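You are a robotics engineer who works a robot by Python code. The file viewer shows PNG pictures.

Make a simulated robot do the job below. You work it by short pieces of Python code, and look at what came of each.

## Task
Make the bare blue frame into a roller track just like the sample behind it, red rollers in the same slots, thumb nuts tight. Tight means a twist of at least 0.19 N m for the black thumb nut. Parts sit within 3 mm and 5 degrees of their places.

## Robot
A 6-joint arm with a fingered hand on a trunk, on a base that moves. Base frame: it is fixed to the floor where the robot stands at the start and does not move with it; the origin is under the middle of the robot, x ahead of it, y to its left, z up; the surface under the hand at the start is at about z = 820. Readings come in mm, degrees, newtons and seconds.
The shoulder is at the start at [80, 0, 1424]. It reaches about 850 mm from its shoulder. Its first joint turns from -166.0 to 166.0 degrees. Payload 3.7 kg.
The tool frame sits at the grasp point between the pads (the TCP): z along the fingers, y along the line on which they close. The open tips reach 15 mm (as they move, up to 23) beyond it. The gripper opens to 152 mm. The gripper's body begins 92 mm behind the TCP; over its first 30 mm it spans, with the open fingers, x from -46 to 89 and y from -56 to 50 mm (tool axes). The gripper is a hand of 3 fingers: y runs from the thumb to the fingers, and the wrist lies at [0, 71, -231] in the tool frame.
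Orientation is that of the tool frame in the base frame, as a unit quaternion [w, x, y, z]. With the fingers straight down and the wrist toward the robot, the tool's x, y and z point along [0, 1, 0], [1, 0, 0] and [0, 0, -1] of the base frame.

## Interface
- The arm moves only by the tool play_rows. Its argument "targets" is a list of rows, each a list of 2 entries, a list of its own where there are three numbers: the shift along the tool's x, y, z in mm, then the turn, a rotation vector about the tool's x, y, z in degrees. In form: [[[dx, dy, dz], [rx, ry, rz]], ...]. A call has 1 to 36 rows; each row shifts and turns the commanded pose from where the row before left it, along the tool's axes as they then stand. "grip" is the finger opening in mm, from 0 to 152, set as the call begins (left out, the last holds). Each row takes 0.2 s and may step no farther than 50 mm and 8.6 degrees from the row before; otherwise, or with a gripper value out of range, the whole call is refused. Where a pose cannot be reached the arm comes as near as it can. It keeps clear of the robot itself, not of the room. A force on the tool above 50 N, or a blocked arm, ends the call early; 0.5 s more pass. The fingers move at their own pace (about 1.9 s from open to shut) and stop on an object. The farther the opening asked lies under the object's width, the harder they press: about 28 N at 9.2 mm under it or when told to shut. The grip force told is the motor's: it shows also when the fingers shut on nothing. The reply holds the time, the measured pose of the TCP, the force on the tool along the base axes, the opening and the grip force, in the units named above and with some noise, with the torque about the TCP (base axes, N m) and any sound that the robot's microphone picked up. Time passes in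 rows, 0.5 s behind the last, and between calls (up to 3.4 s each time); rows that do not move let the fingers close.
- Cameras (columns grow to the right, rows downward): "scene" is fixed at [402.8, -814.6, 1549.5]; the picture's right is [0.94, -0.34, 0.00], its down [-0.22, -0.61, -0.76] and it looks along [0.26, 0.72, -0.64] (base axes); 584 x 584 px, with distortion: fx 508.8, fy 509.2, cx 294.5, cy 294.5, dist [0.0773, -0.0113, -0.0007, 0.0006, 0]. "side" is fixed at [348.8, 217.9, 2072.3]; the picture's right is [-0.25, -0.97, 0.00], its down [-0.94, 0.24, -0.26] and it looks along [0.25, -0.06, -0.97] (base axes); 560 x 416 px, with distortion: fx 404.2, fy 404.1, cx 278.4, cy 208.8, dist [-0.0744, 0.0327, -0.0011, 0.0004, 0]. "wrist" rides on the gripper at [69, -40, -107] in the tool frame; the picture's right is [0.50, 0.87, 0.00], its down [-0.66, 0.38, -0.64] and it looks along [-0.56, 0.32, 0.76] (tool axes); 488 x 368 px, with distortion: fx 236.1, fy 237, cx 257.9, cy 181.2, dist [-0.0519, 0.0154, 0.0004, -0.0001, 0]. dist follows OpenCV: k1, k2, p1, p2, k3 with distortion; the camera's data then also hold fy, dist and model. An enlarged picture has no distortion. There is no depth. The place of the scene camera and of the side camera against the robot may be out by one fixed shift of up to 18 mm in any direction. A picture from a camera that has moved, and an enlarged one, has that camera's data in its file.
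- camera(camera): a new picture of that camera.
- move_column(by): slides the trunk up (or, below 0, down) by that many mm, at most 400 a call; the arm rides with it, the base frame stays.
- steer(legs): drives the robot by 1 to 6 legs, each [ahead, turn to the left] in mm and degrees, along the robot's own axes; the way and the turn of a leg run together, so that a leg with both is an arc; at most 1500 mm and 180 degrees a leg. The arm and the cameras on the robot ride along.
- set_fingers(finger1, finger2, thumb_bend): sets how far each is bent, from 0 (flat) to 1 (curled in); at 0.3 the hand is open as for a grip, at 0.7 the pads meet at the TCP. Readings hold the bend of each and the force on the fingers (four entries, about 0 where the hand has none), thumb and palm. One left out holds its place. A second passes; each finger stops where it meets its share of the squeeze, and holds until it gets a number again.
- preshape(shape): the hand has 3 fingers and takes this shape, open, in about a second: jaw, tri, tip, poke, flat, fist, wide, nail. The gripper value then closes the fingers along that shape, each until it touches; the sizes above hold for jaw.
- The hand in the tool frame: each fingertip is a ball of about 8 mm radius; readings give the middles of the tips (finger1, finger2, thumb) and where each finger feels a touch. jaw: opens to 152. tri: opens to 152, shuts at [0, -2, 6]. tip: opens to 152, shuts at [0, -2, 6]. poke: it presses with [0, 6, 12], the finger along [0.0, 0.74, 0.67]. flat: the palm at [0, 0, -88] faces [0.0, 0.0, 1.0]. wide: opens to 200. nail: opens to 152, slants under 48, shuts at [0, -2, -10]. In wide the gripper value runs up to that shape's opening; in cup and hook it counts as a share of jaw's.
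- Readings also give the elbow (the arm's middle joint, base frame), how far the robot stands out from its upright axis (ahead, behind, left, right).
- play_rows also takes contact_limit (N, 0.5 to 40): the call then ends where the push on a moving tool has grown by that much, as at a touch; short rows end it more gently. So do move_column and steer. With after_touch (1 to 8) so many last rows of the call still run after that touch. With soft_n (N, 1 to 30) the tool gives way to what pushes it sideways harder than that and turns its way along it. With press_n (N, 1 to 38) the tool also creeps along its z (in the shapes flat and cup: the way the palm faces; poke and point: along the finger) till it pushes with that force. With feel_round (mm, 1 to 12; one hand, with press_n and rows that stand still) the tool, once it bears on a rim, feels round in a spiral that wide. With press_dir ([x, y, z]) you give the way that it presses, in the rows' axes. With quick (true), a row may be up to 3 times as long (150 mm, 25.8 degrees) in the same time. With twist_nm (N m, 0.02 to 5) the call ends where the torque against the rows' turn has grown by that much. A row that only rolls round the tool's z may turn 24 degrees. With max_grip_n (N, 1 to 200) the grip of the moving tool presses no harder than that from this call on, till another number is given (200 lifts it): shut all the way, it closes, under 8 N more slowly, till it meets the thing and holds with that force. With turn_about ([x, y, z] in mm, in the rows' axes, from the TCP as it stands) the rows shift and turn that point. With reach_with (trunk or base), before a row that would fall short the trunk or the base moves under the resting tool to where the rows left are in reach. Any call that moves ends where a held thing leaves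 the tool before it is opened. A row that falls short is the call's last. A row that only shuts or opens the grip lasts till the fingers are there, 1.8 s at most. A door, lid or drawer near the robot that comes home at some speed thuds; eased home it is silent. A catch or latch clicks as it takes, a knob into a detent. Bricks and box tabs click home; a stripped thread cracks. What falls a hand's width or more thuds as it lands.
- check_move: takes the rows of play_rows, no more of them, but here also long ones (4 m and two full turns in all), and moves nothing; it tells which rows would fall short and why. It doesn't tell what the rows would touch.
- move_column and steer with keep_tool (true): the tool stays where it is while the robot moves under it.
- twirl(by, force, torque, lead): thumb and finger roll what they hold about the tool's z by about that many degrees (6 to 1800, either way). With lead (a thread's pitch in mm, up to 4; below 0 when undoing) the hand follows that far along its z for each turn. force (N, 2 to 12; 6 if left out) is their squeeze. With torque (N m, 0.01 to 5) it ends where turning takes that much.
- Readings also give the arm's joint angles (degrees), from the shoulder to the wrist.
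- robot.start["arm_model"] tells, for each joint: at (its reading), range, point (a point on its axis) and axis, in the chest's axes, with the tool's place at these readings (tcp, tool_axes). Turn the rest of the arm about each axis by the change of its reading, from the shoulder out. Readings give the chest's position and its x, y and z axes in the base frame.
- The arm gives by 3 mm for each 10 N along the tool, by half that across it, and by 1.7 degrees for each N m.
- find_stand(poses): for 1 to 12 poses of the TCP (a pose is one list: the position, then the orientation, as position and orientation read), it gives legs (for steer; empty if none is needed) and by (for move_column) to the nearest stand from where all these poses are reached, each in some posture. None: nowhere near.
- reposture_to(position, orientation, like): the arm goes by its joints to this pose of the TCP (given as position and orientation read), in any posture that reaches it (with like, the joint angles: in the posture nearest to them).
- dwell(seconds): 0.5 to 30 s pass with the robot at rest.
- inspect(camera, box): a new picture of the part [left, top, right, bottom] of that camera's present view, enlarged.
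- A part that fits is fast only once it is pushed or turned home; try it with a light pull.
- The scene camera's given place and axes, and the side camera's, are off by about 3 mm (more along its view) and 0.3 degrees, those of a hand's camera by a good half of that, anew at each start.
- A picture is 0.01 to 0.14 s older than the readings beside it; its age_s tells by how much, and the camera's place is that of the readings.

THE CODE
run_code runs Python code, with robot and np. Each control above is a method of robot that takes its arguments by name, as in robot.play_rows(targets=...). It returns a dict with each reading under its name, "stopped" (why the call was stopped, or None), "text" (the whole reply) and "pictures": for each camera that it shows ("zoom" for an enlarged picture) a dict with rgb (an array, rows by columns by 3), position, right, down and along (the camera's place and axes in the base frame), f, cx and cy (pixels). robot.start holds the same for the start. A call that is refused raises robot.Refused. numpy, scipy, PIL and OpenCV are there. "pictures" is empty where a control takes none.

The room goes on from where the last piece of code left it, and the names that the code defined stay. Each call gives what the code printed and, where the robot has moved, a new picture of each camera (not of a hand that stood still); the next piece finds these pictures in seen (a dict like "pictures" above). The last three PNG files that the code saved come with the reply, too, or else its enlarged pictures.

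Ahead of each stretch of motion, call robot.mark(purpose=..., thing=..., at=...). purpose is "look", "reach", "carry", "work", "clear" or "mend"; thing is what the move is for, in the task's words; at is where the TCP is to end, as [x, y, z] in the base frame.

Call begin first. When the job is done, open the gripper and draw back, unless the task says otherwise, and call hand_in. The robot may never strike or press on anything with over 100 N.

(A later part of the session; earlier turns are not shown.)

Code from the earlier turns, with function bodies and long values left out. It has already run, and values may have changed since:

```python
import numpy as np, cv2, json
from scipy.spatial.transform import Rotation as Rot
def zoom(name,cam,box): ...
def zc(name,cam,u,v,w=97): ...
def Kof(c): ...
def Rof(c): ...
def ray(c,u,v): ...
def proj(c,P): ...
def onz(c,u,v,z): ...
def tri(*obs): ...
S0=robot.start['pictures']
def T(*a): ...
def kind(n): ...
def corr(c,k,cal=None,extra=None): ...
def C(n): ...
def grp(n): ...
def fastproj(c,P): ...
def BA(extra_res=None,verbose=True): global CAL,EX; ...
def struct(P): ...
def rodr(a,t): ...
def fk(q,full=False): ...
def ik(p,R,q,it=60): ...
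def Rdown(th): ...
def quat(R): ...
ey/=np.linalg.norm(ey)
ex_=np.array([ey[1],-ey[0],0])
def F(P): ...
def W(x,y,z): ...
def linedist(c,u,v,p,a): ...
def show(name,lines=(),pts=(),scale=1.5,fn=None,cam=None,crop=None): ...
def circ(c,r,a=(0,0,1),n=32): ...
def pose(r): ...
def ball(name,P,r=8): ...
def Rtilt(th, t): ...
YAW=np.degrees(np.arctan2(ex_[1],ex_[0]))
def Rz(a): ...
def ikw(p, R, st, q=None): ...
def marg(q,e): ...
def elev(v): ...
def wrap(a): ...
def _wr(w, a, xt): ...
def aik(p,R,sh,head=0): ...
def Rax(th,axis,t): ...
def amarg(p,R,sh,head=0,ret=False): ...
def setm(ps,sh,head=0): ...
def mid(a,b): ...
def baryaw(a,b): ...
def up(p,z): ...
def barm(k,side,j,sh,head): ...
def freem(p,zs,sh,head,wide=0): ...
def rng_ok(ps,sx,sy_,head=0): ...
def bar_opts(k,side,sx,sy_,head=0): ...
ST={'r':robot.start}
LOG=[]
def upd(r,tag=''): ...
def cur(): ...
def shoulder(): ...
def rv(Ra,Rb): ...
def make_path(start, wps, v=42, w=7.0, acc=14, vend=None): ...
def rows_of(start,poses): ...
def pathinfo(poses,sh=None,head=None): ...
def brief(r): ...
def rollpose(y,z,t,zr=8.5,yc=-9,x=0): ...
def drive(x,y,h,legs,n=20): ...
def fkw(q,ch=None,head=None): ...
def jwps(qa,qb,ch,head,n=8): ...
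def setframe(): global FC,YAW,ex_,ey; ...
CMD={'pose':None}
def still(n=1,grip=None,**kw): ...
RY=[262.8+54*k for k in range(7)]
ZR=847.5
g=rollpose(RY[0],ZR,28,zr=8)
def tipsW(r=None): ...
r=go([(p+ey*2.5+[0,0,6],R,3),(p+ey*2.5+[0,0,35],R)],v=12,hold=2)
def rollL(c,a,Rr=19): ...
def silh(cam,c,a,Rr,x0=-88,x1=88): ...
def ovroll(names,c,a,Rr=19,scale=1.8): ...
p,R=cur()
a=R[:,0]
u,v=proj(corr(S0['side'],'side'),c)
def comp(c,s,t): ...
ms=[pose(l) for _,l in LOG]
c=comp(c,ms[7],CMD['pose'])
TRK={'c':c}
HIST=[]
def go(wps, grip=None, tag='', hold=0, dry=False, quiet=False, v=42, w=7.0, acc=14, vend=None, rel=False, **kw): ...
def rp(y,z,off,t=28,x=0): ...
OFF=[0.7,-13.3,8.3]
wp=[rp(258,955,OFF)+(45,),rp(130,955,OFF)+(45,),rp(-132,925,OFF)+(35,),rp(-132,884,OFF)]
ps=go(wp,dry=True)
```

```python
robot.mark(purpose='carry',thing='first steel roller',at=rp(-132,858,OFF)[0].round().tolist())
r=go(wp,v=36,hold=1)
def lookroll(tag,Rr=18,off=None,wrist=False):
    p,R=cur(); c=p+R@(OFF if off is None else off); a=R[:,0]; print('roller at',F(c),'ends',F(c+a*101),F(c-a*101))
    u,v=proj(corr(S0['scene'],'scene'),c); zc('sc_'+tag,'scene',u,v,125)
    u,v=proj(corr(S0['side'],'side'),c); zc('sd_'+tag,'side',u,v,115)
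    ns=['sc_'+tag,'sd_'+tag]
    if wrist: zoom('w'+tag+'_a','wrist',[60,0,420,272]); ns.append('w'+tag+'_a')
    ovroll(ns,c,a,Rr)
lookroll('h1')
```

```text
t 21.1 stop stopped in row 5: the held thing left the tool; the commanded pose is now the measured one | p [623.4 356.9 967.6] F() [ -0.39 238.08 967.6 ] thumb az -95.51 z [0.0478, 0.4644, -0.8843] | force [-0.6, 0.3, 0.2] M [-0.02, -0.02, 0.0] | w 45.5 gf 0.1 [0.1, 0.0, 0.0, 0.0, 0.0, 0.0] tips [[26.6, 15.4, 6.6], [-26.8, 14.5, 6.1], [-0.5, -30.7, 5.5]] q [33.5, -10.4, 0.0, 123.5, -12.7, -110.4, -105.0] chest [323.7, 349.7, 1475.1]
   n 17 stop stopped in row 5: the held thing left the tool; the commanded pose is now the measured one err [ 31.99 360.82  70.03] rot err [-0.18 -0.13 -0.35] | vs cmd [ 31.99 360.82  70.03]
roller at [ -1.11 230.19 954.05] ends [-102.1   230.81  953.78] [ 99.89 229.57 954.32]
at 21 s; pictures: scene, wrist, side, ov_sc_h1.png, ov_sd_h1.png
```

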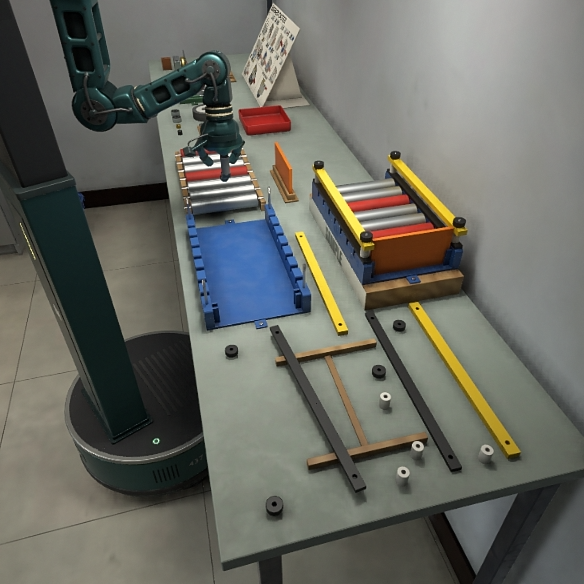

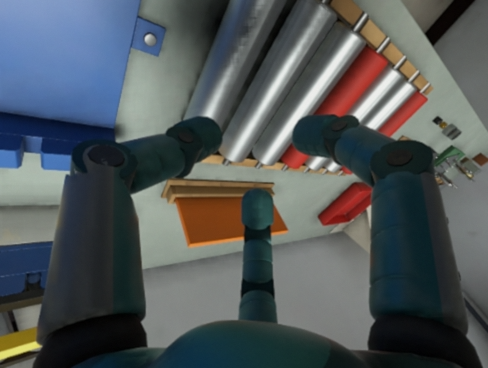

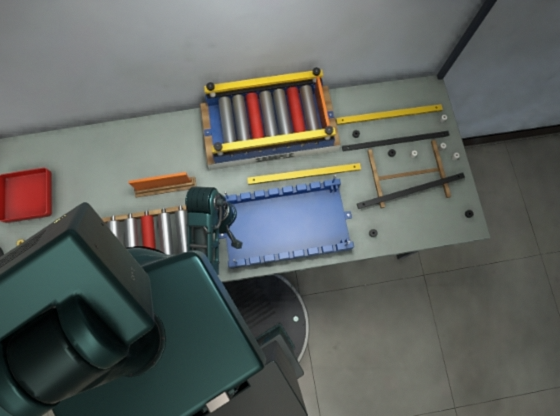

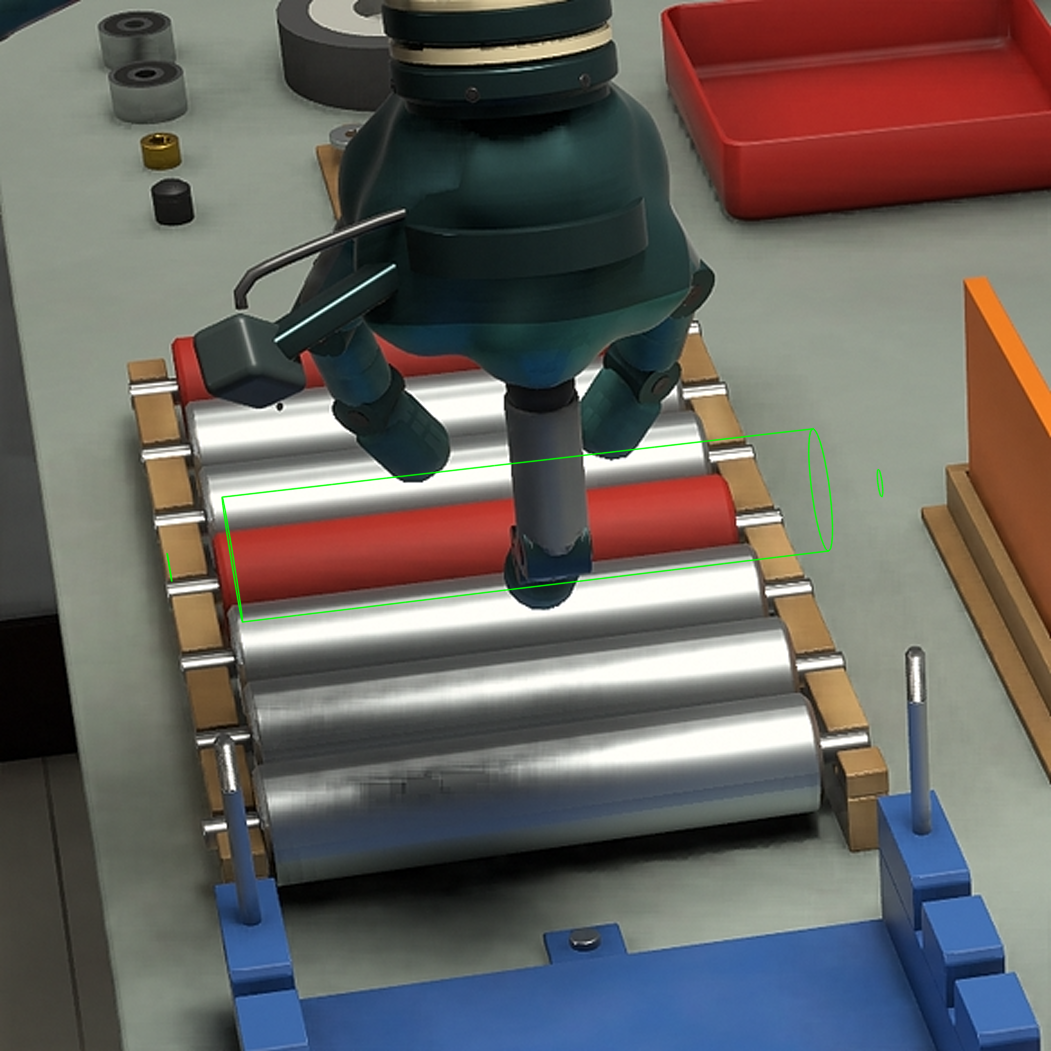

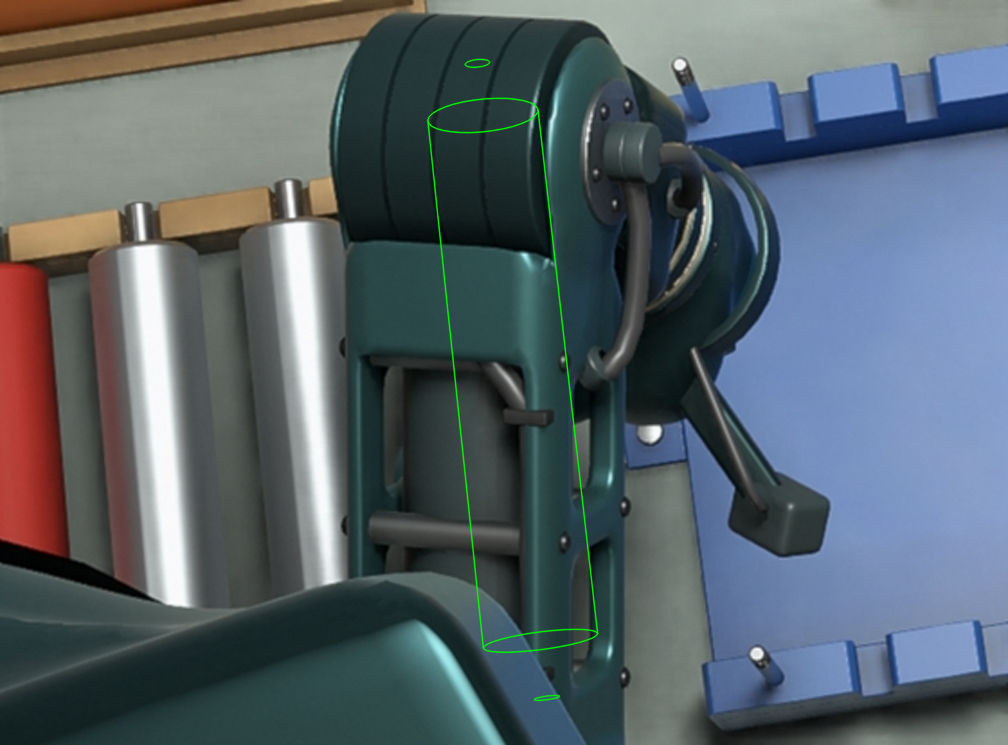

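```python
print(ST['r']['text'][:400])
zc('sc_m1','scene',222,195,100); zoom('w5_a','wrist',[150,0,380,174])
ovroll(['sc_m1','w5_a'],W(0,RY[0],ZR),ex_,18)
sh,hd=shoulder()
for t in(28,35,40):
    print(t,[round(amarg(*rp(y,z,[0,-12,3],t),sh,hd),1) for y,z in[(262.8,847),(262.8,900),(586.8,847),(586.8,900),(230,950),(165,950),(132,860),(-88,860),(-132,860),(-132,900)]])
```

```text
time_s: 21.1
position: [623.4, 356.9, 967.6]
orientation: [0.013, 0.047, 0.969, 0.24]
ft_force: [-0.6, 0.3, 0.2]
moment: [-0.02, -0.02, 0.0]
gripper_width: 45.5
finger_force: 0.1
shape: jaw
bend: [0.58, 0.58, 0.58]
finger forces: [0.1, 0.0, 0.0, 0.0, 0.0, 0.0]
fingertips: [[26.6, 15.4, 6.6], [-26.8, 14.5, 6.1], [-0.5, -30.7, 5.5]]
joint angles: [33.5, -10.4, 0.0, 123.5, -12.7, -110.4, -105.0]
elbo
28 [np.float64(14.1), np.float64(13.2), np.float64(22.1), np.float64(9.8), np.float64(6.4), np.float64(9.1), np.float64(18.4), np.float64(21.7), np.float64(7.2), np.float64(19.2)]
35 [np.float64(16.0), np.float64(14.8), np.float64(21.8), np.float64(15.2), np.float64(6.7), np.float64(7.6), np.float64(18.5), np.float64(10.0), -50, np.float64(6.8)]
40 [np.float64(18.0), np.float64(16.6), np.float64(20.9), np.float64(19.6), np.float64(6.5), np.float64(6.5), np.float64(18.7), np.float64(1.0), -50, -50]
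at 21 s; pictures: ov_sc_m1.png, ov_w5_a.png
```

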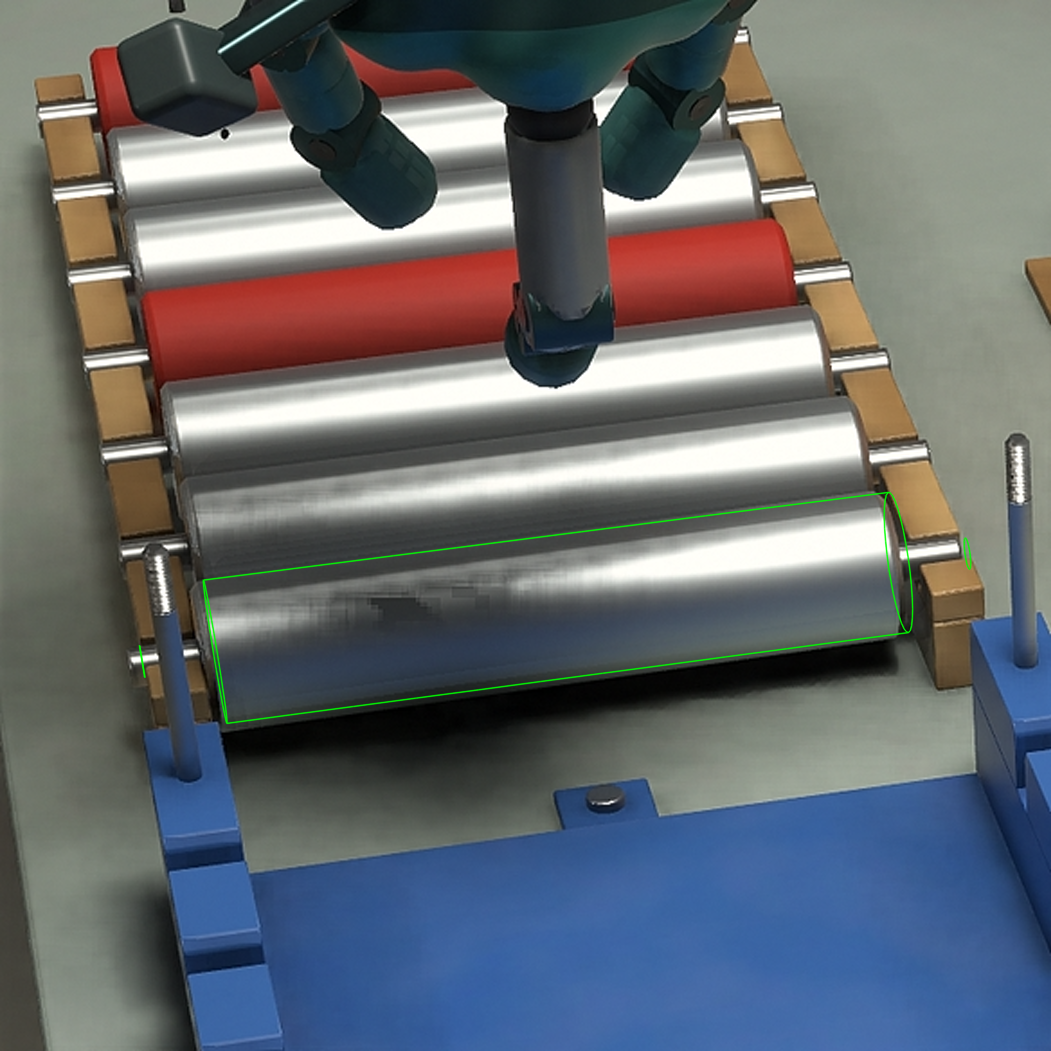

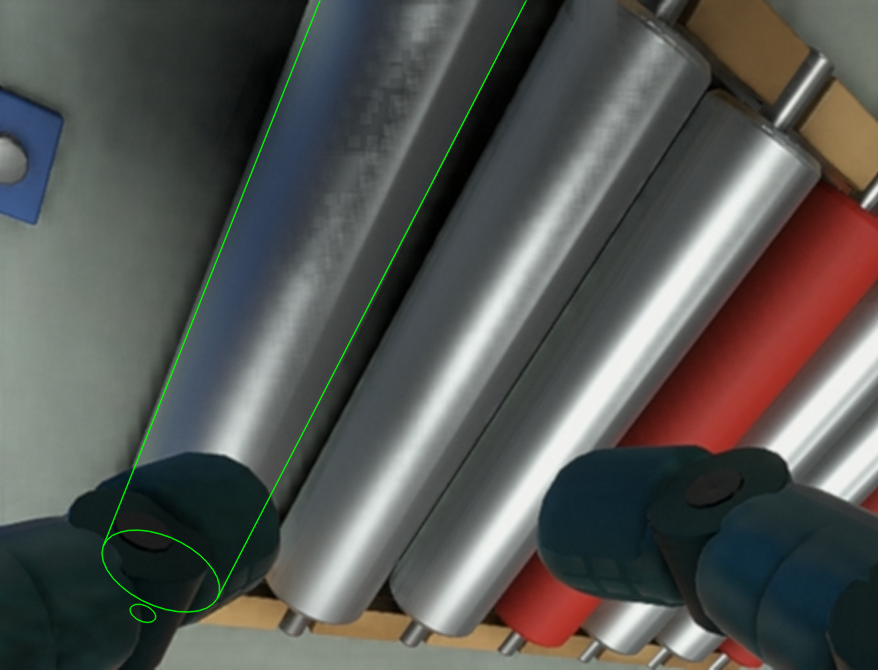

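```python
g=rp(262.3,ZR,[0,-10,2],35,x=-2.3)
robot.mark(purpose='mend',thing='first steel roller',at=g[0].round().tolist())
r=go([(g[0]-g[1][:,2]*50,g[1],20),(g[0]-g[1][:,2]*22,g[1])],grip=70,v=20)
r=go([g],v=10,contact_limit=5,rel=True)
p,R=cur(); print('roller in tool',R.T@(W(-2.3,262.3,ZR)-p))
```

```text
t 22.8 stop None | p [622.8 375.7 872.8] F() [ -2.71 256.74 872.8 ] thumb az -95.16 z [0.0527, 0.5741, -0.8171] | force [0.5, -0.3, 0.3] M [0.02, 0.0, -0.02] | w 69.9 gf 0.0 [0.0, 0.0, 0.1, 0.0, 0.0, 0.1] tips [[37.5, 21.7, 6.3], [-37.1, 22.6, 5.7], [-0.1, -43.3, 6.3]] q [36.1, -11.5, 0.0, 102.3, -4.7, -89.7, -103.2] chest [323.0, 349.4, 1475.1]
   n 6 stop None err [-0.41  0.06 -0.1 ] rot err [ 0.2  -0.06  0.05] | vs cmd [-0.41  0.06 -0.1 ]
t 24.6 stop stopped in row 3: the force on the tool changed by as much as was asked; the commanded pose now lies on the row's line, as far along as the tool got | p [624.1 386.4 858.1] F() [ -2.39 267.52 858.1 ] thumb az -95.24 z [0.055, 0.5703, -0.8196] | force [0.7, 0.9, 3.8] M [-0.04, 0.0, -0.03] | w 68.3 gf 0.0 [0.1, 0.0, 0.0, 0.1, 3.3, 0.0] tips [[37.5, 21.7, 6.3], [-37.1, 22.6, 5.7], [-0.2, -41.7, 7.0]] q [33.1, -11.6, 0.0, 99.0, -5.1, -86.4, -99.8] chest [322.6, 349.6, 1475.1]
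   n 3 stop stopped in row 3: the force on the tool changed by as much as was asked; the commanded pose now lies on the row's line, as far along as the tool got err [-0.26 -1.81  3.23] rot err [-0.06 -0.12 -0.09] | vs cmd [-0.66 -1.76  3.13]
roller in tool [ -0.08 -10.35   5.7 ]
at 25 s; pictures: scene, wrist, side
```

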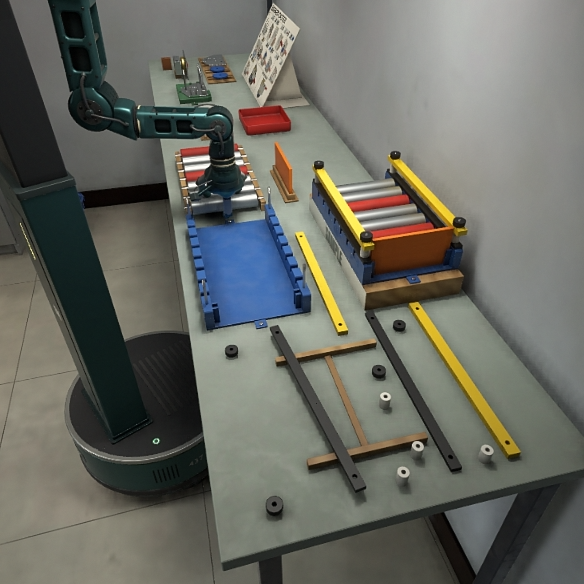

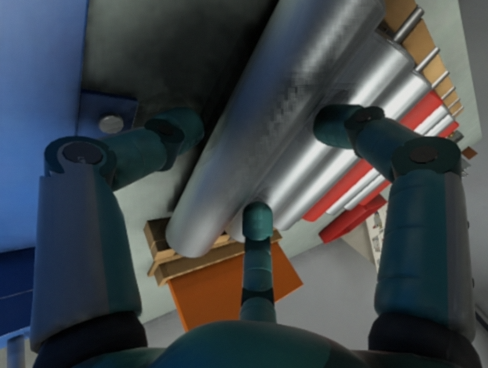

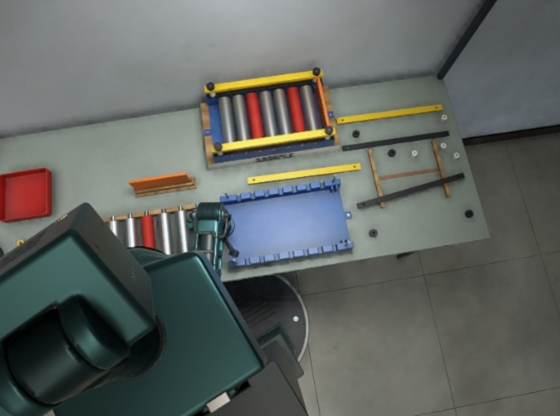

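```python
print(ST['r'].get('touch'))
r=still(1,grip=0,max_grip_n=18); print(r.get('touch'),r['bend'])
```

```text
[None, None, [0.2, -44.3, 15.6]]
t 25.9 stop None | p [623.5 388.8 858.1] F() [ -3.21 269.85 858.1 ] thumb az -95.15 z [0.0525, 0.572, -0.8186] | force [-0.7, 1.0, 1.2] M [-0.01, 0.04, -0.03] | w 50.1 gf 0.9 [1.6, 0.0, 0.1, 0.2, 0.5, 0.1] tips [[25.0, 13.4, 6.9], [-27.5, 16.4, 7.1], [0.2, -38.1, 6.0]] q [33.0, -11.6, 0.0, 98.8, -5.0, -86.4, -99.8] chest [322.6, 349.7, 1475.1]
[[23.8, 7.3, 8.0], None, [-0.5, -29.4, 6.1]] [0.59, 0.57, 0.54]
at 26 s; pictures: scene, wrist, side
```

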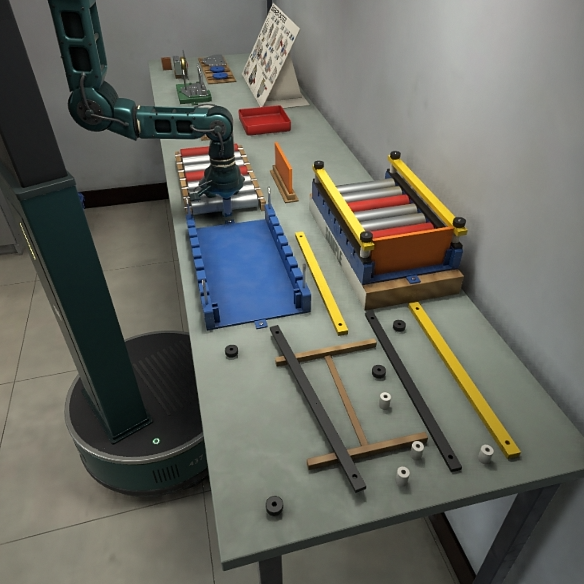

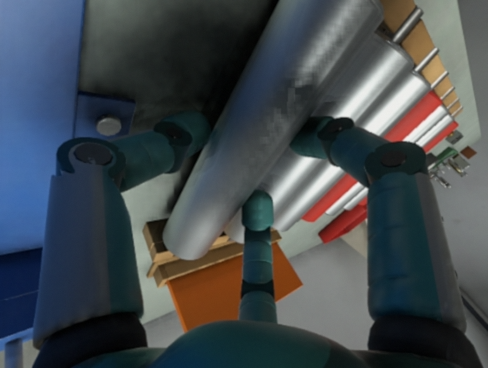

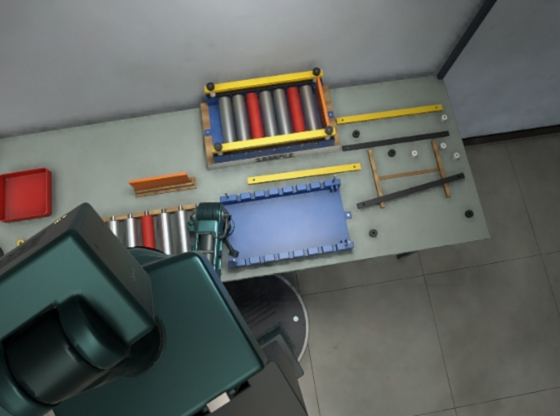

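```python
def dw(s=0.5):
    r=upd(robot.dwell(seconds=s)); brief(r); print('   touch',r.get('touch'),'bend',r['bend'],'mean',r.get('mean force')); return r
r=dw(0.6); r=dw(0.6)
```

```text
t 26.5 stop None | p [622.8 388.8 857.6] F() [ -3.91 269.79 857.6 ] thumb az -95.15 z [0.0525, 0.572, -0.8186] | force [-0.9, 2.8, 2.3] M [0.0, 0.02, 0.02] | w 47.1 gf 18.3 [13.0, 10.7, 0.0, 0.1, 20.6, 0.0] tips [[17.8, 9.7, 4.0], [-18.1, 9.6, 3.2], [0.2, -38.1, 6.0]] q [33.0, -11.6, 0.0, 98.8, -4.9, -86.4, -99.8] chest [322.7, 349.5, 1475.6]
   touch [[18.0, 5.8, 4.8], [-17.7, 4.7, 2.9], [-0.2, -32.7, 6.5]] bend [0.64, 0.65, 0.55] mean [-0.43, 0.95, 0.88]
t 27.1 stop None | p [622.7 389.1 857.7] F() [ -4.03 270.08 857.7 ] thumb az -95.15 z [0.0525, 0.572, -0.8186] | force [-0.2, 2.4, 3.7] M [0.04, 0.02, -0.02] | w 47.2 gf 18.0 [13.2, 10.7, 0.0, 0.0, 20.0, 0.0] tips [[17.4, 10.6, 3.8], [-17.3, 9.7, 2.9], [0.2, -38.1, 6.0]] q [32.9, -11.6, 0.0, 98.9, -4.9, -86.4, -99.7] chest [322.6, 349.7, 1475.6]
   touch [[16.6, 4.5, 3.4], [-17.4, 4.5, 2.6], [-0.1, -33.3, 6.0]] bend [0.65, 0.65, 0.54] mean [-0.57, 2.7, 2.4]
at 27 s; pictures: scene, wrist, side
```

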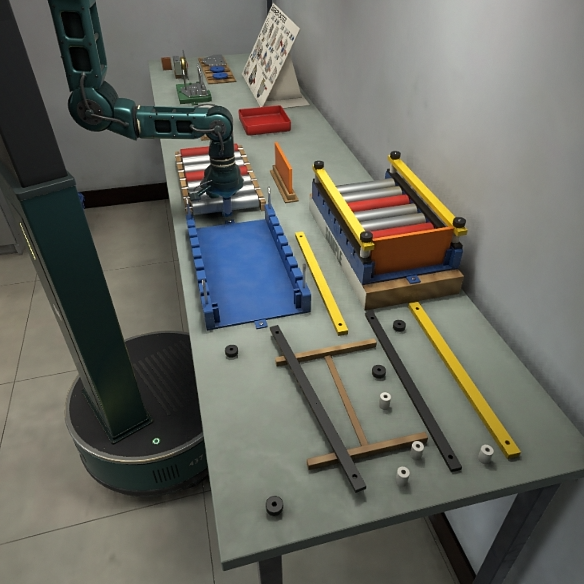

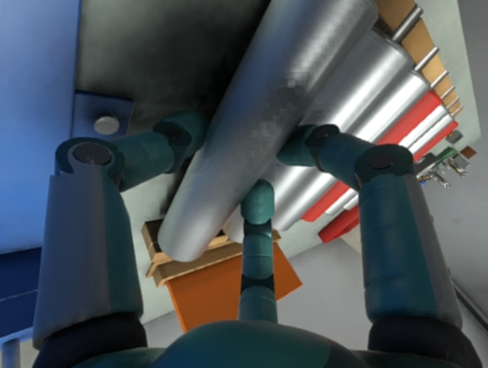

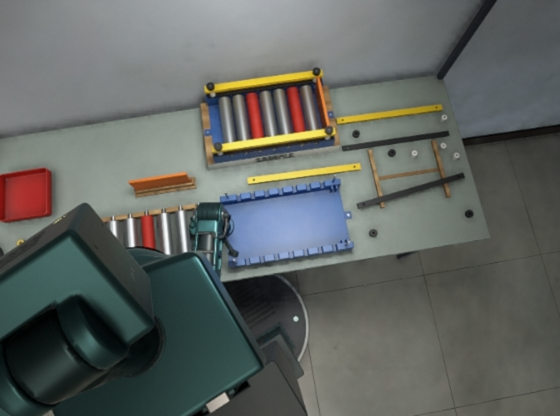

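```python
c=TRK['c']; r=go([(c[0]+[0,0,7],c[1])],v=8,hold=2); print(r.get('touch'),r.get('mean force'))
r=dw(1.5)
```

```text
t 28.0 stop None | p [622.7 389.2 862.7] F() [ -4.04 270.18 862.7 ] thumb az -95.29 z [0.0532, 0.5724, -0.8182] | force [1.4, 2.7, -1.7] M [0.04, 0.02, 0.01] | w 46.8 gf 18.1 [12.4, 9.4, 0.0, 0.0, 20.9, 0.1] tips [[15.7, 8.6, 3.3], [-14.8, 9.3, 2.0], [0.0, -38.5, 4.9]] q [32.9, -11.9, 0.0, 100.4, -4.9, -87.6, -99.7] chest [323.2, 349.5, 1475.6]
   n 3 stop None err [-1.4  2.8 -2.4] rot err [0.15 0.1  0.03] | vs cmd [-1.4  2.8 -2.4]
[[16.0, 3.8, 3.4], [-14.7, 3.3, 3.1], [0.3, -34.3, 6.8]] [0.6, 3.07, -2.3]
t 29.5 stop None | p [622.7 389.3 862.7] F() [ -4.05 270.28 862.7 ] thumb az -95.15 z [0.0525, 0.572, -0.8186] | force [0.5, 2.8, -1.8] M [0.07, 0.03, 0.06] | w 47.4 gf 17.4 [11.9, 9.2, 0.0, 0.1, 20.4, 0.0] tips [[15.7, 8.6, 3.3], [-14.8, 9.3, 2.0], [0.0, -38.5, 4.9]] q [32.9, -11.9, 0.0, 100.4, -4.9, -87.6, -99.8] chest [323.2, 349.6, 1475.6]
   touch [[16.0, 4.3, 4.3], [-14.4, 3.5, 3.1], [-0.5, -34.2, 5.9]] bend [0.66, 0.67, 0.54] mean [0.47, 2.52, -1.81]
at 30 s; pictures: scene, wrist, side
```

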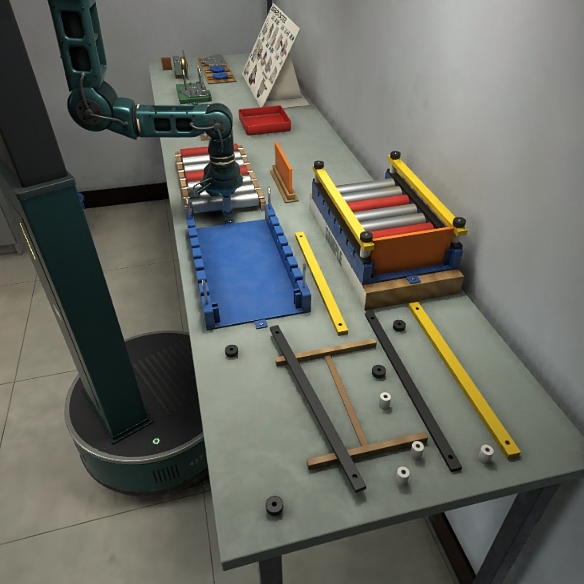

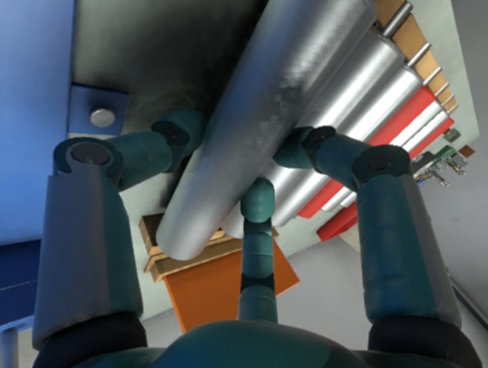

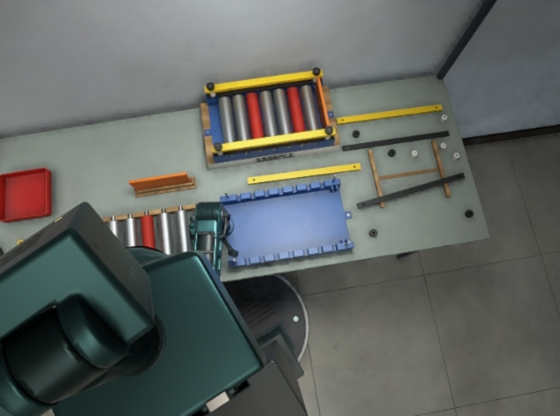

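```python
c=TRK['c']; r=go([(c[0]+ey*1.5+[0,0,6],c[1],3),(c[0]+ey*1.5+[0,0,22],c[1])],v=12,hold=3); print(r.get('touch'),r.get('mean force'))
def rollfit(r=None,Rr=19):
    r=r or ST['r']; t=np.array(r['fingertips']); f=(t[0]+t[1])/2
    return np.array([(f[1]+t[2,1])/2,(f[2]+t[2,2])/2])
print(rollfit())
OFF=[-1.5,-15.5,4.5]; lookroll('h2',19,wrist=True)
```

```text
t 31.2 stop None | p [623.2 388.8 886.4] F() [ -3.51 269.83 886.4 ] thumb az -95.15 z [0.0525, 0.572, -0.8186] | force [-0.7, 0.0, -1.7] M [0.04, 0.02, 0.01] | w 47.5 gf 17.9 [11.4, 8.6, 0.0, 0.0, 21.1, 0.0] tips [[15.3, 9.0, 2.7], [-14.8, 9.3, 2.0], [0.0, -38.5, 4.9]] q [32.7, -12.3, 0.0, 105.6, -5.0, -92.4, -100.0] chest [323.0, 349.1, 1476.7]
   n 6 stop None err [-1.04  0.91 -0.7 ] rot err [0.11 0.07 0.15] | vs cmd [-1.04  0.91 -0.7 ]
[[15.2, 3.8, 2.6], [-14.9, 2.6, 2.8], [-0.5, -33.9, 5.7]] [-0.12, 0.28, -1.99]
[-14.68   3.62]
roller at [ -1.99 259.72 873.81] ends [-102.99  259.62  873.73] [ 99.01 259.83 873.89]
at 31 s; pictures: scene, wrist, side, ov_sc_h2.png, ov_sd_h2.png, ov_wh2_a.png
```

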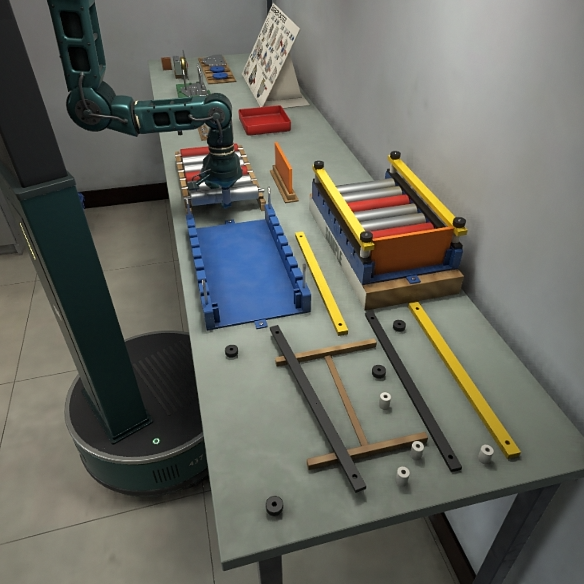

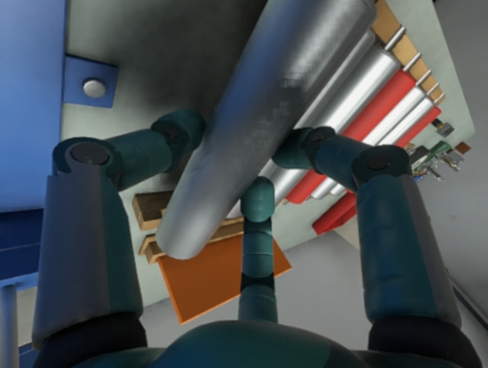

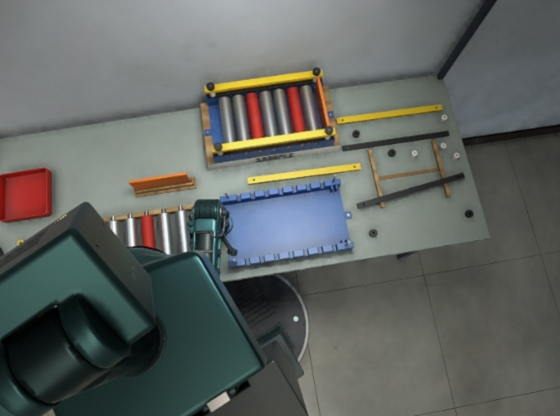

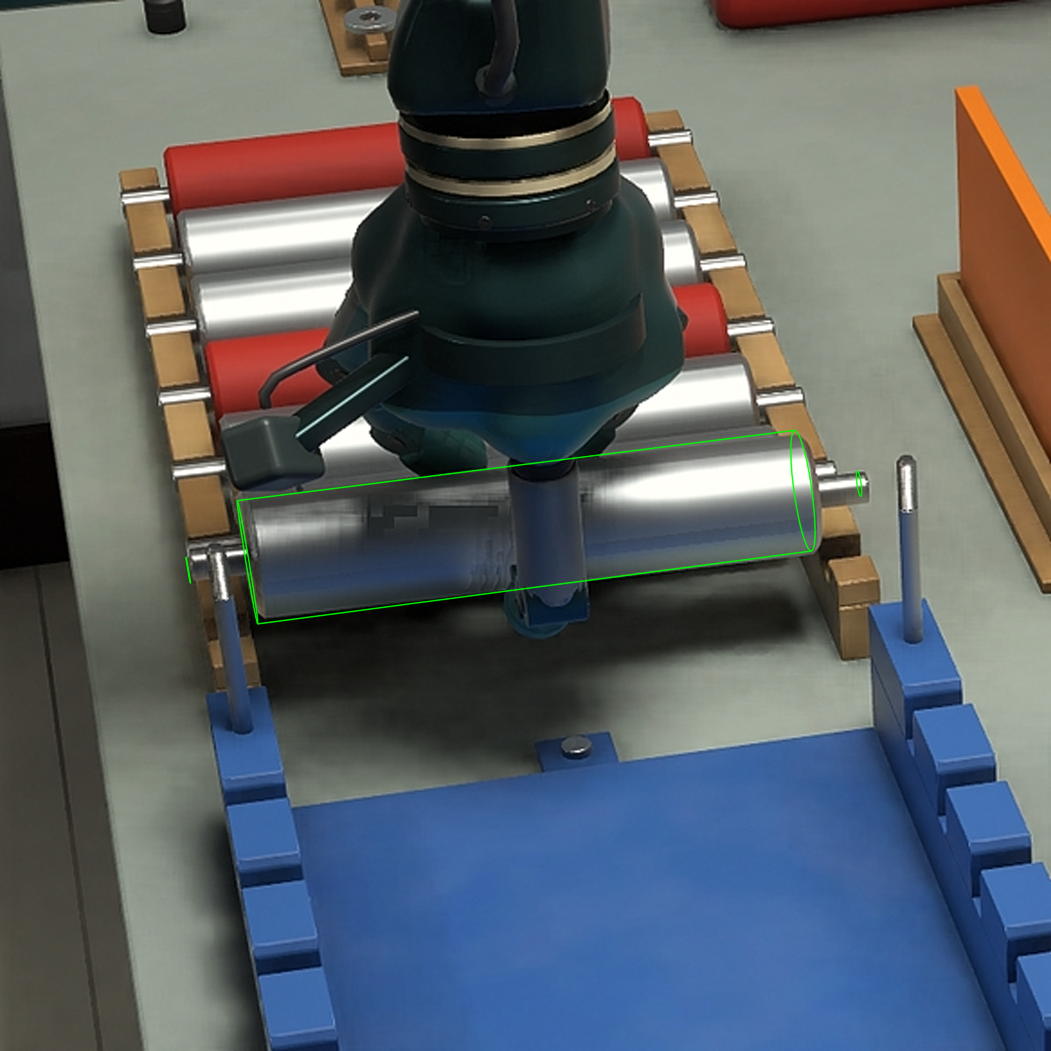

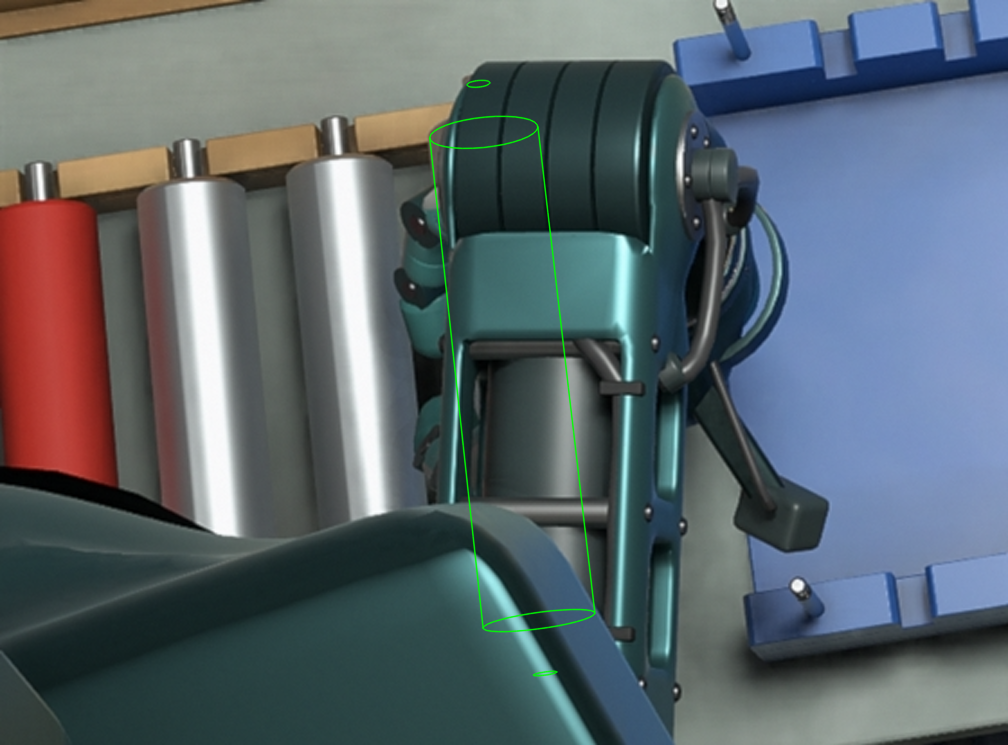

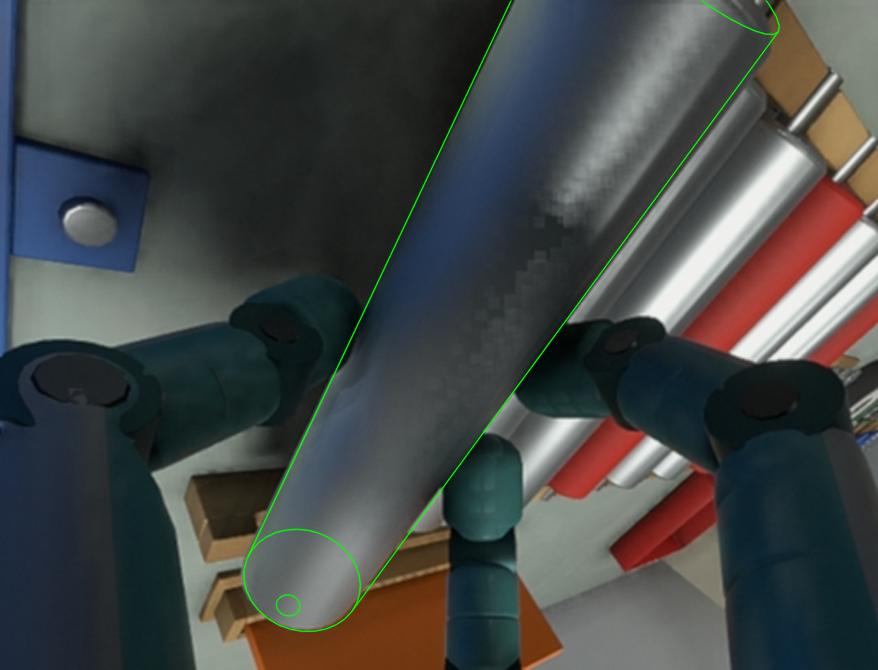

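```python
OFF=[-3.4,-15.3,4.2]
robot.mark(purpose='carry',thing='first steel roller',at=rp(-132,858,OFF,24)[0].round().tolist())
wp=[rp(258,952,OFF,33)+(45,),rp(135,952,OFF,30)+(45,),rp(-132,918,OFF,24)+(30,),rp(-132,884,OFF,24)]
r=go(wp,v=30,acc=8,hold=1); print(r.get('touch'),rollfit())
lookroll('h3',19)
```

```text
t 35.9 stop None | p [588.9   1.  892.1] F() [  -2.25 -119.49  892.1 ] thumb az -95.34 z [0.0325, 0.4076, -0.9126] | force [0.9, -0.4, -1.6] M [0.02, 0.0, 0.0] | w 47.4 gf 18.0 [11.8, 9.0, 0.1, 0.0, 21.9, 0.0] tips [[15.3, 9.0, 2.7], [-14.8, 9.3, 2.0], [0.0, -38.5, 4.9]] q [82.7, 26.8, 0.0, 58.5, -8.6, -71.8, -148.1] chest [323.1, 348.8, 1476.7]
   n 21 stop None err [ 1.17  0.14 -1.96] rot err [0.16 0.28 0.03] | vs cmd [ 1.17  0.14 -1.96]
[[14.6, 3.3, 3.4], [-15.5, 2.6, 3.1], [0.2, -34.4, 5.7]] [-14.68   3.62]
roller at [   1.1  -131.73  881.99] ends [ -99.89 -131.78  882.51] [ 102.1  -131.68  881.48]
at 36 s; pictures: scene, wrist, side, ov_sc_h3.png, ov_sd_h3.png
```

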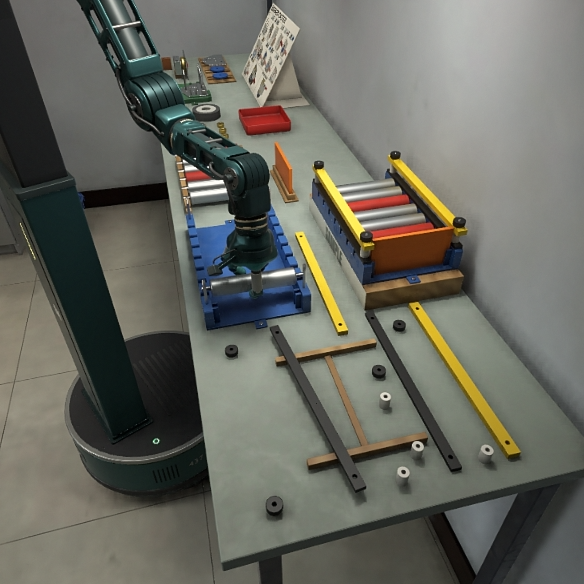

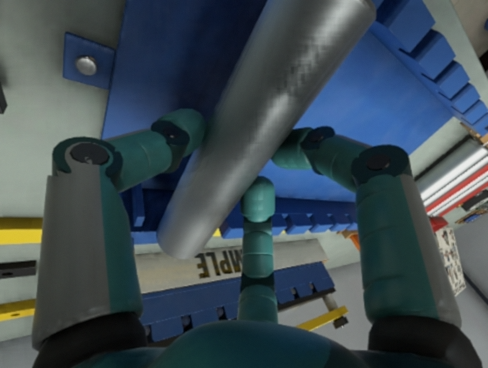

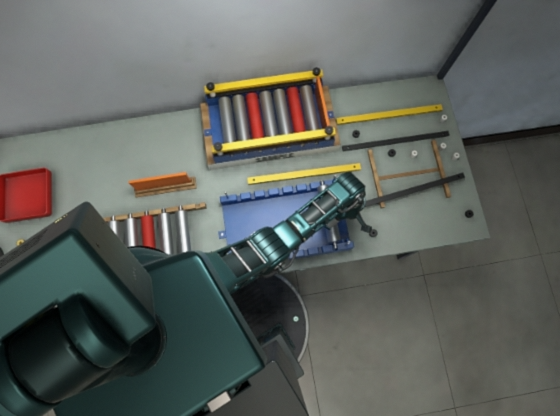

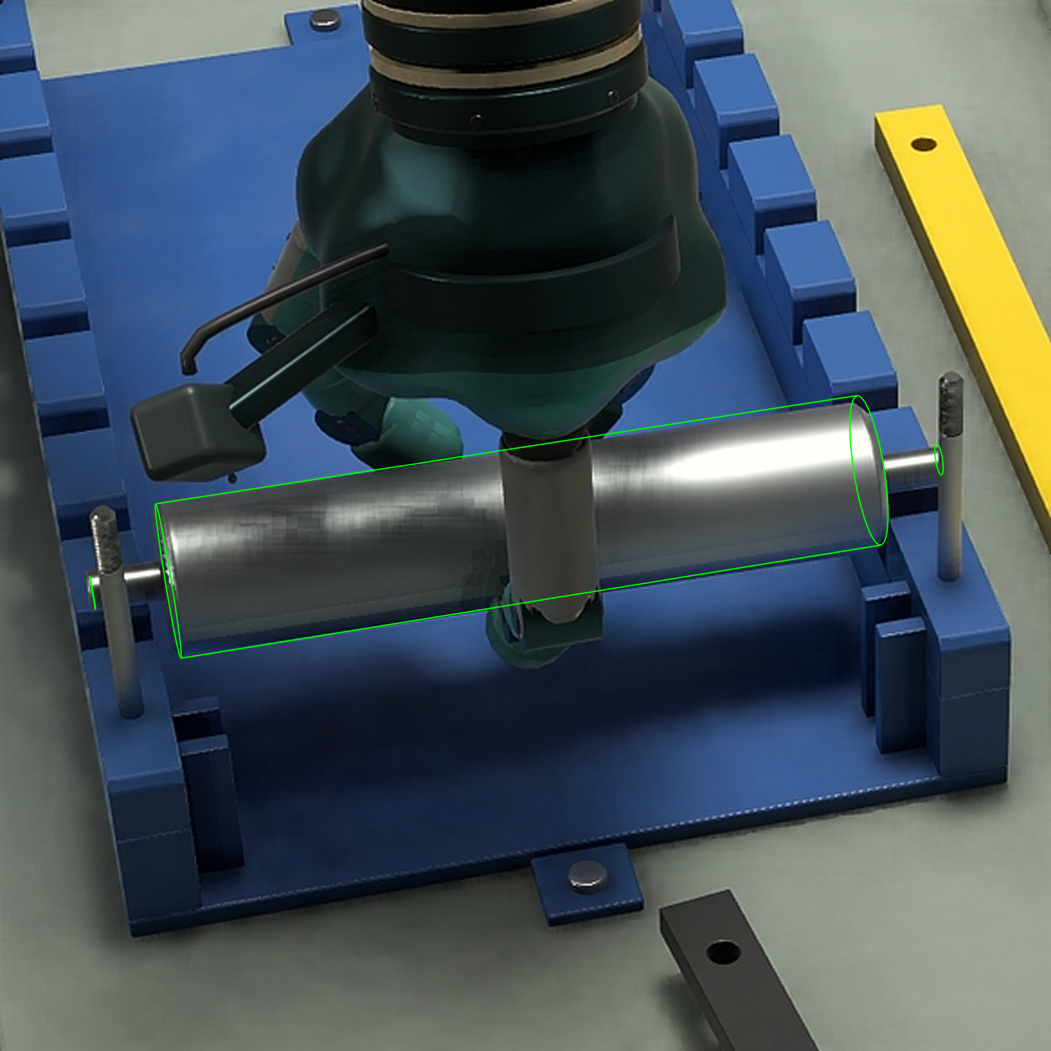

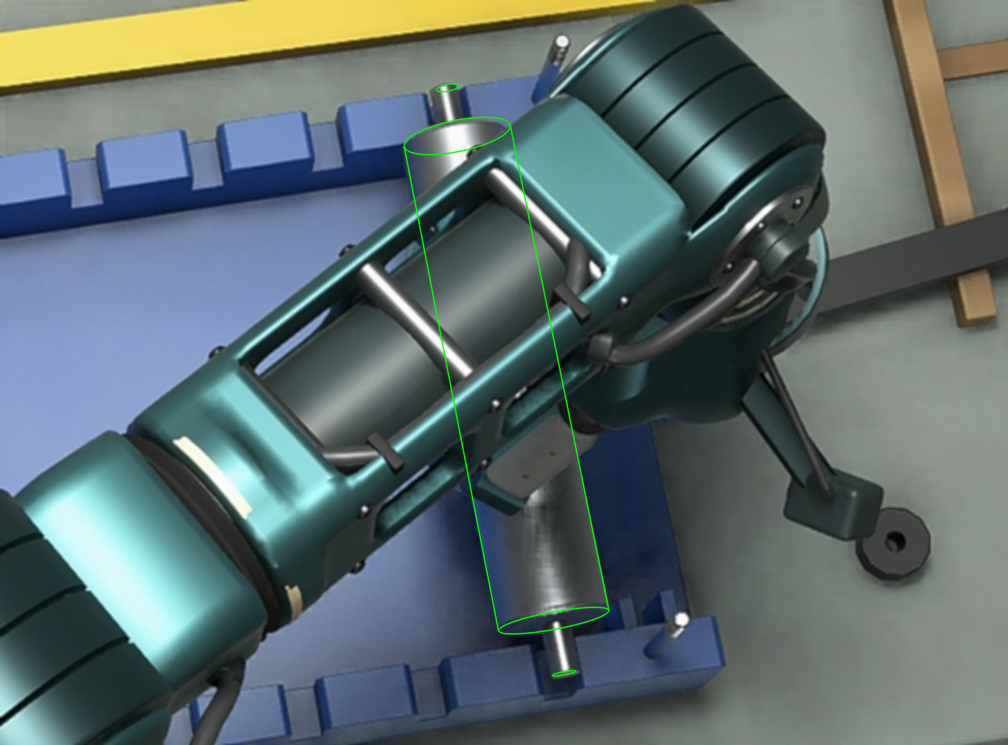

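```python
def camtool(c,r=None):
    p,R=pose(r or ST['r']); c=dict(c); c['position']=R.T@(c['position']-p)
    for k in('right','down','along'): c[k]=R.T@c[k]
    return c
cw=camtool(corr(seen['wrist'],'wrist')); WCT=cw
def onplane(c,u,v,n,d):
    o,dd=ray(c,u,v); return o+dd*(d-o@n)/(dd@n)
n1=np.array([0.5,-0.866,0]); r1=np.array([0.866,0.5,0])
for lab,pts in[('r38',[(88,153),(170,130)]),('r43',[(77,153),(160,124)]),('r84',[(64,152),(82,94)])]:
    print('thumb',lab,[onplane(cw,u,v,np.array([1.,0,0]),9).round(1) for u,v in pts])
for lab,pts in[('r17',[(378,160),(320,134)]),('r43',[(420,157),(364,115)])]:
    print('f1',lab,[(round(P@r1,1),round(P[2],1)) for P in [onplane(cw,u,v,n1,9) for u,v in pts]])
```

```text
thumb r38 [array([  9. , -66.5, -46.5]), array([  9. , -48.8, -14.9])]
thumb r43 [array([  9. , -68.8, -48.2]), array([  9. , -53.6, -13.8])]
thumb r84 [array([  9. , -71.6, -49.8]), array([  9. , -83.7, -17.7])]
f1 r17 [(np.float64(54.7), np.float64(-41.7)), (np.float64(40.0), np.float64(-10.3))]
f1 r43 [(np.float64(65.6), np.float64(-47.7)), (np.float64(60.4), np.float64(-11.4))]
at 36 s; pictures: none, as the robot has not moved
```

```python
def rq(y,z,off,t=28,x=0,dth=0):
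    R=Rax(YAW+90+dth,ex_,-t); return W(x,y,z)-R@np.array(off),R
sh,hd=shoulder(); O2=[0,-14,4]
P_=[(586.8,847),(586.8,890),(478,847),(478,890),(370,847),(316.8,847),(316.8,890),(316,950),(230,950),(165,950),(132,900),(132,860),(44,860),(-88,900),(-88,860)]
print(P_)
for t in(0,10,20,25,28,32):
    print(t,[round(amarg(*rq(y,z,O2,t),sh,hd)) for y,z in P_])
for y,z in P_: print(y,z,np.round(amarg(*rq(y,z,O2,25),sh,hd,True)[1]) if amarg(*rq(y,z,O2,25),sh,hd)>-50 else None)
```

```text
[(586.8, 847), (586.8, 890), (478, 847), (478, 890), (370, 847), (316.8, 847), (316.8, 890), (316, 950), (230, 950), (165, 950), (132, 900), (132, 860), (44, 860), (-88, 900), (-88, 860)]
0 [21, 21, 19, 19, 16, 15, 13, 11, -3, -11, -6, 2, -1, -2, 2]
10 [24, 23, 19, 19, 19, 15, 13, 12, 1, -6, 0, 8, 4, -1, 9]
20 [20, 26, 20, 20, 19, 18, 17, 11, 4, -1, 7, 15, 10, 3, 12]
25 [13, 24, 21, 21, 19, 19, 19, 10, 5, 1, 10, 18, 14, 6, 15]
28 [8, 21, 22, 21, 19, 19, 19, 9, 6, 2, 12, 18, 16, 8, 17]
32 [1, 15, 23, 22, 19, 19, 19, 8, 6, 4, 14, 16, 19, 11, 20]
586.8 847 [-36.  28.   0.  48.   9. -63. 146.]
586.8 890 [-36.  25.   0.  63.   8. -75. 148.]
478 847 [-27.   9.   0.  77.  10. -75. 138.]
478 890 [-27.   8.   0.  88.  10. -85. 140.]
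370 847 [-12.  -4.   0.  93.  12. -81. 124.]
316.8 847 [ -2.  -8.   0.  97.  14. -83. 114.]
316.8 890 [ -2.  -8.   0. 107.  14. -92. 116.]
316 950 [  -2.   -7.    0.  119.   14. -105.  119.]
230 950 [  18.  -11.    0.  122.   16. -110.  100.]
165 950 [  35.  -10.    0.  122.   16. -114.   85.]
132 900 [  42.  -10.    0.  111.   15. -105.   74.]
132 860 [ 42. -10.   0. 102.  14. -97.  72.]
44 860 [  60.   -3.    0.   95.   12. -101.   55.]
-88 900 [  76.   13.    0.   84.    9. -109.   39.]
-88 860 [  76.   14.    0.   74.    9. -100.   38.]
at 36 s; pictures: none, as the robot has not moved
```

```python
r=go([rp(-132,857.3,OFF,24)],v=8,contact_limit=4,rel=True,hold=2); p,R=cur(); print(F(p+R@OFF),r.get('mean force'))
```

```text
t 37.5 stop None | p [585.4   0.8 868.8] F() [  -5.72 -120.01  868.8 ] thumb az -95.03 z [0.0351, 0.3982, -0.9166] | force [0.4, 0.4, -0.1] M [0.0, 0.04, 0.03] | w 47.4 gf 18.0 [11.5, 10.3, 0.1, 0.0, 22.0, 0.0] tips [[14.7, 8.2, 3.0], [-14.3, 7.7, 1.7], [0.0, -38.5, 4.9]] q [83.0, 27.4, 0.0, 52.4, -8.8, -65.7, -147.5] chest [323.1, 349.0, 1476.7]
   n 6 stop None err [-2.33 -0.06  1.44] rot err [-0.43  0.04  0.2 ] | vs cmd [-1.16  0.08 -0.52]
[  -2.27 -132.34  858.83] [-0.05, 0.0, -1.42]
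at 38 s; pictures: scene, wrist, side
```

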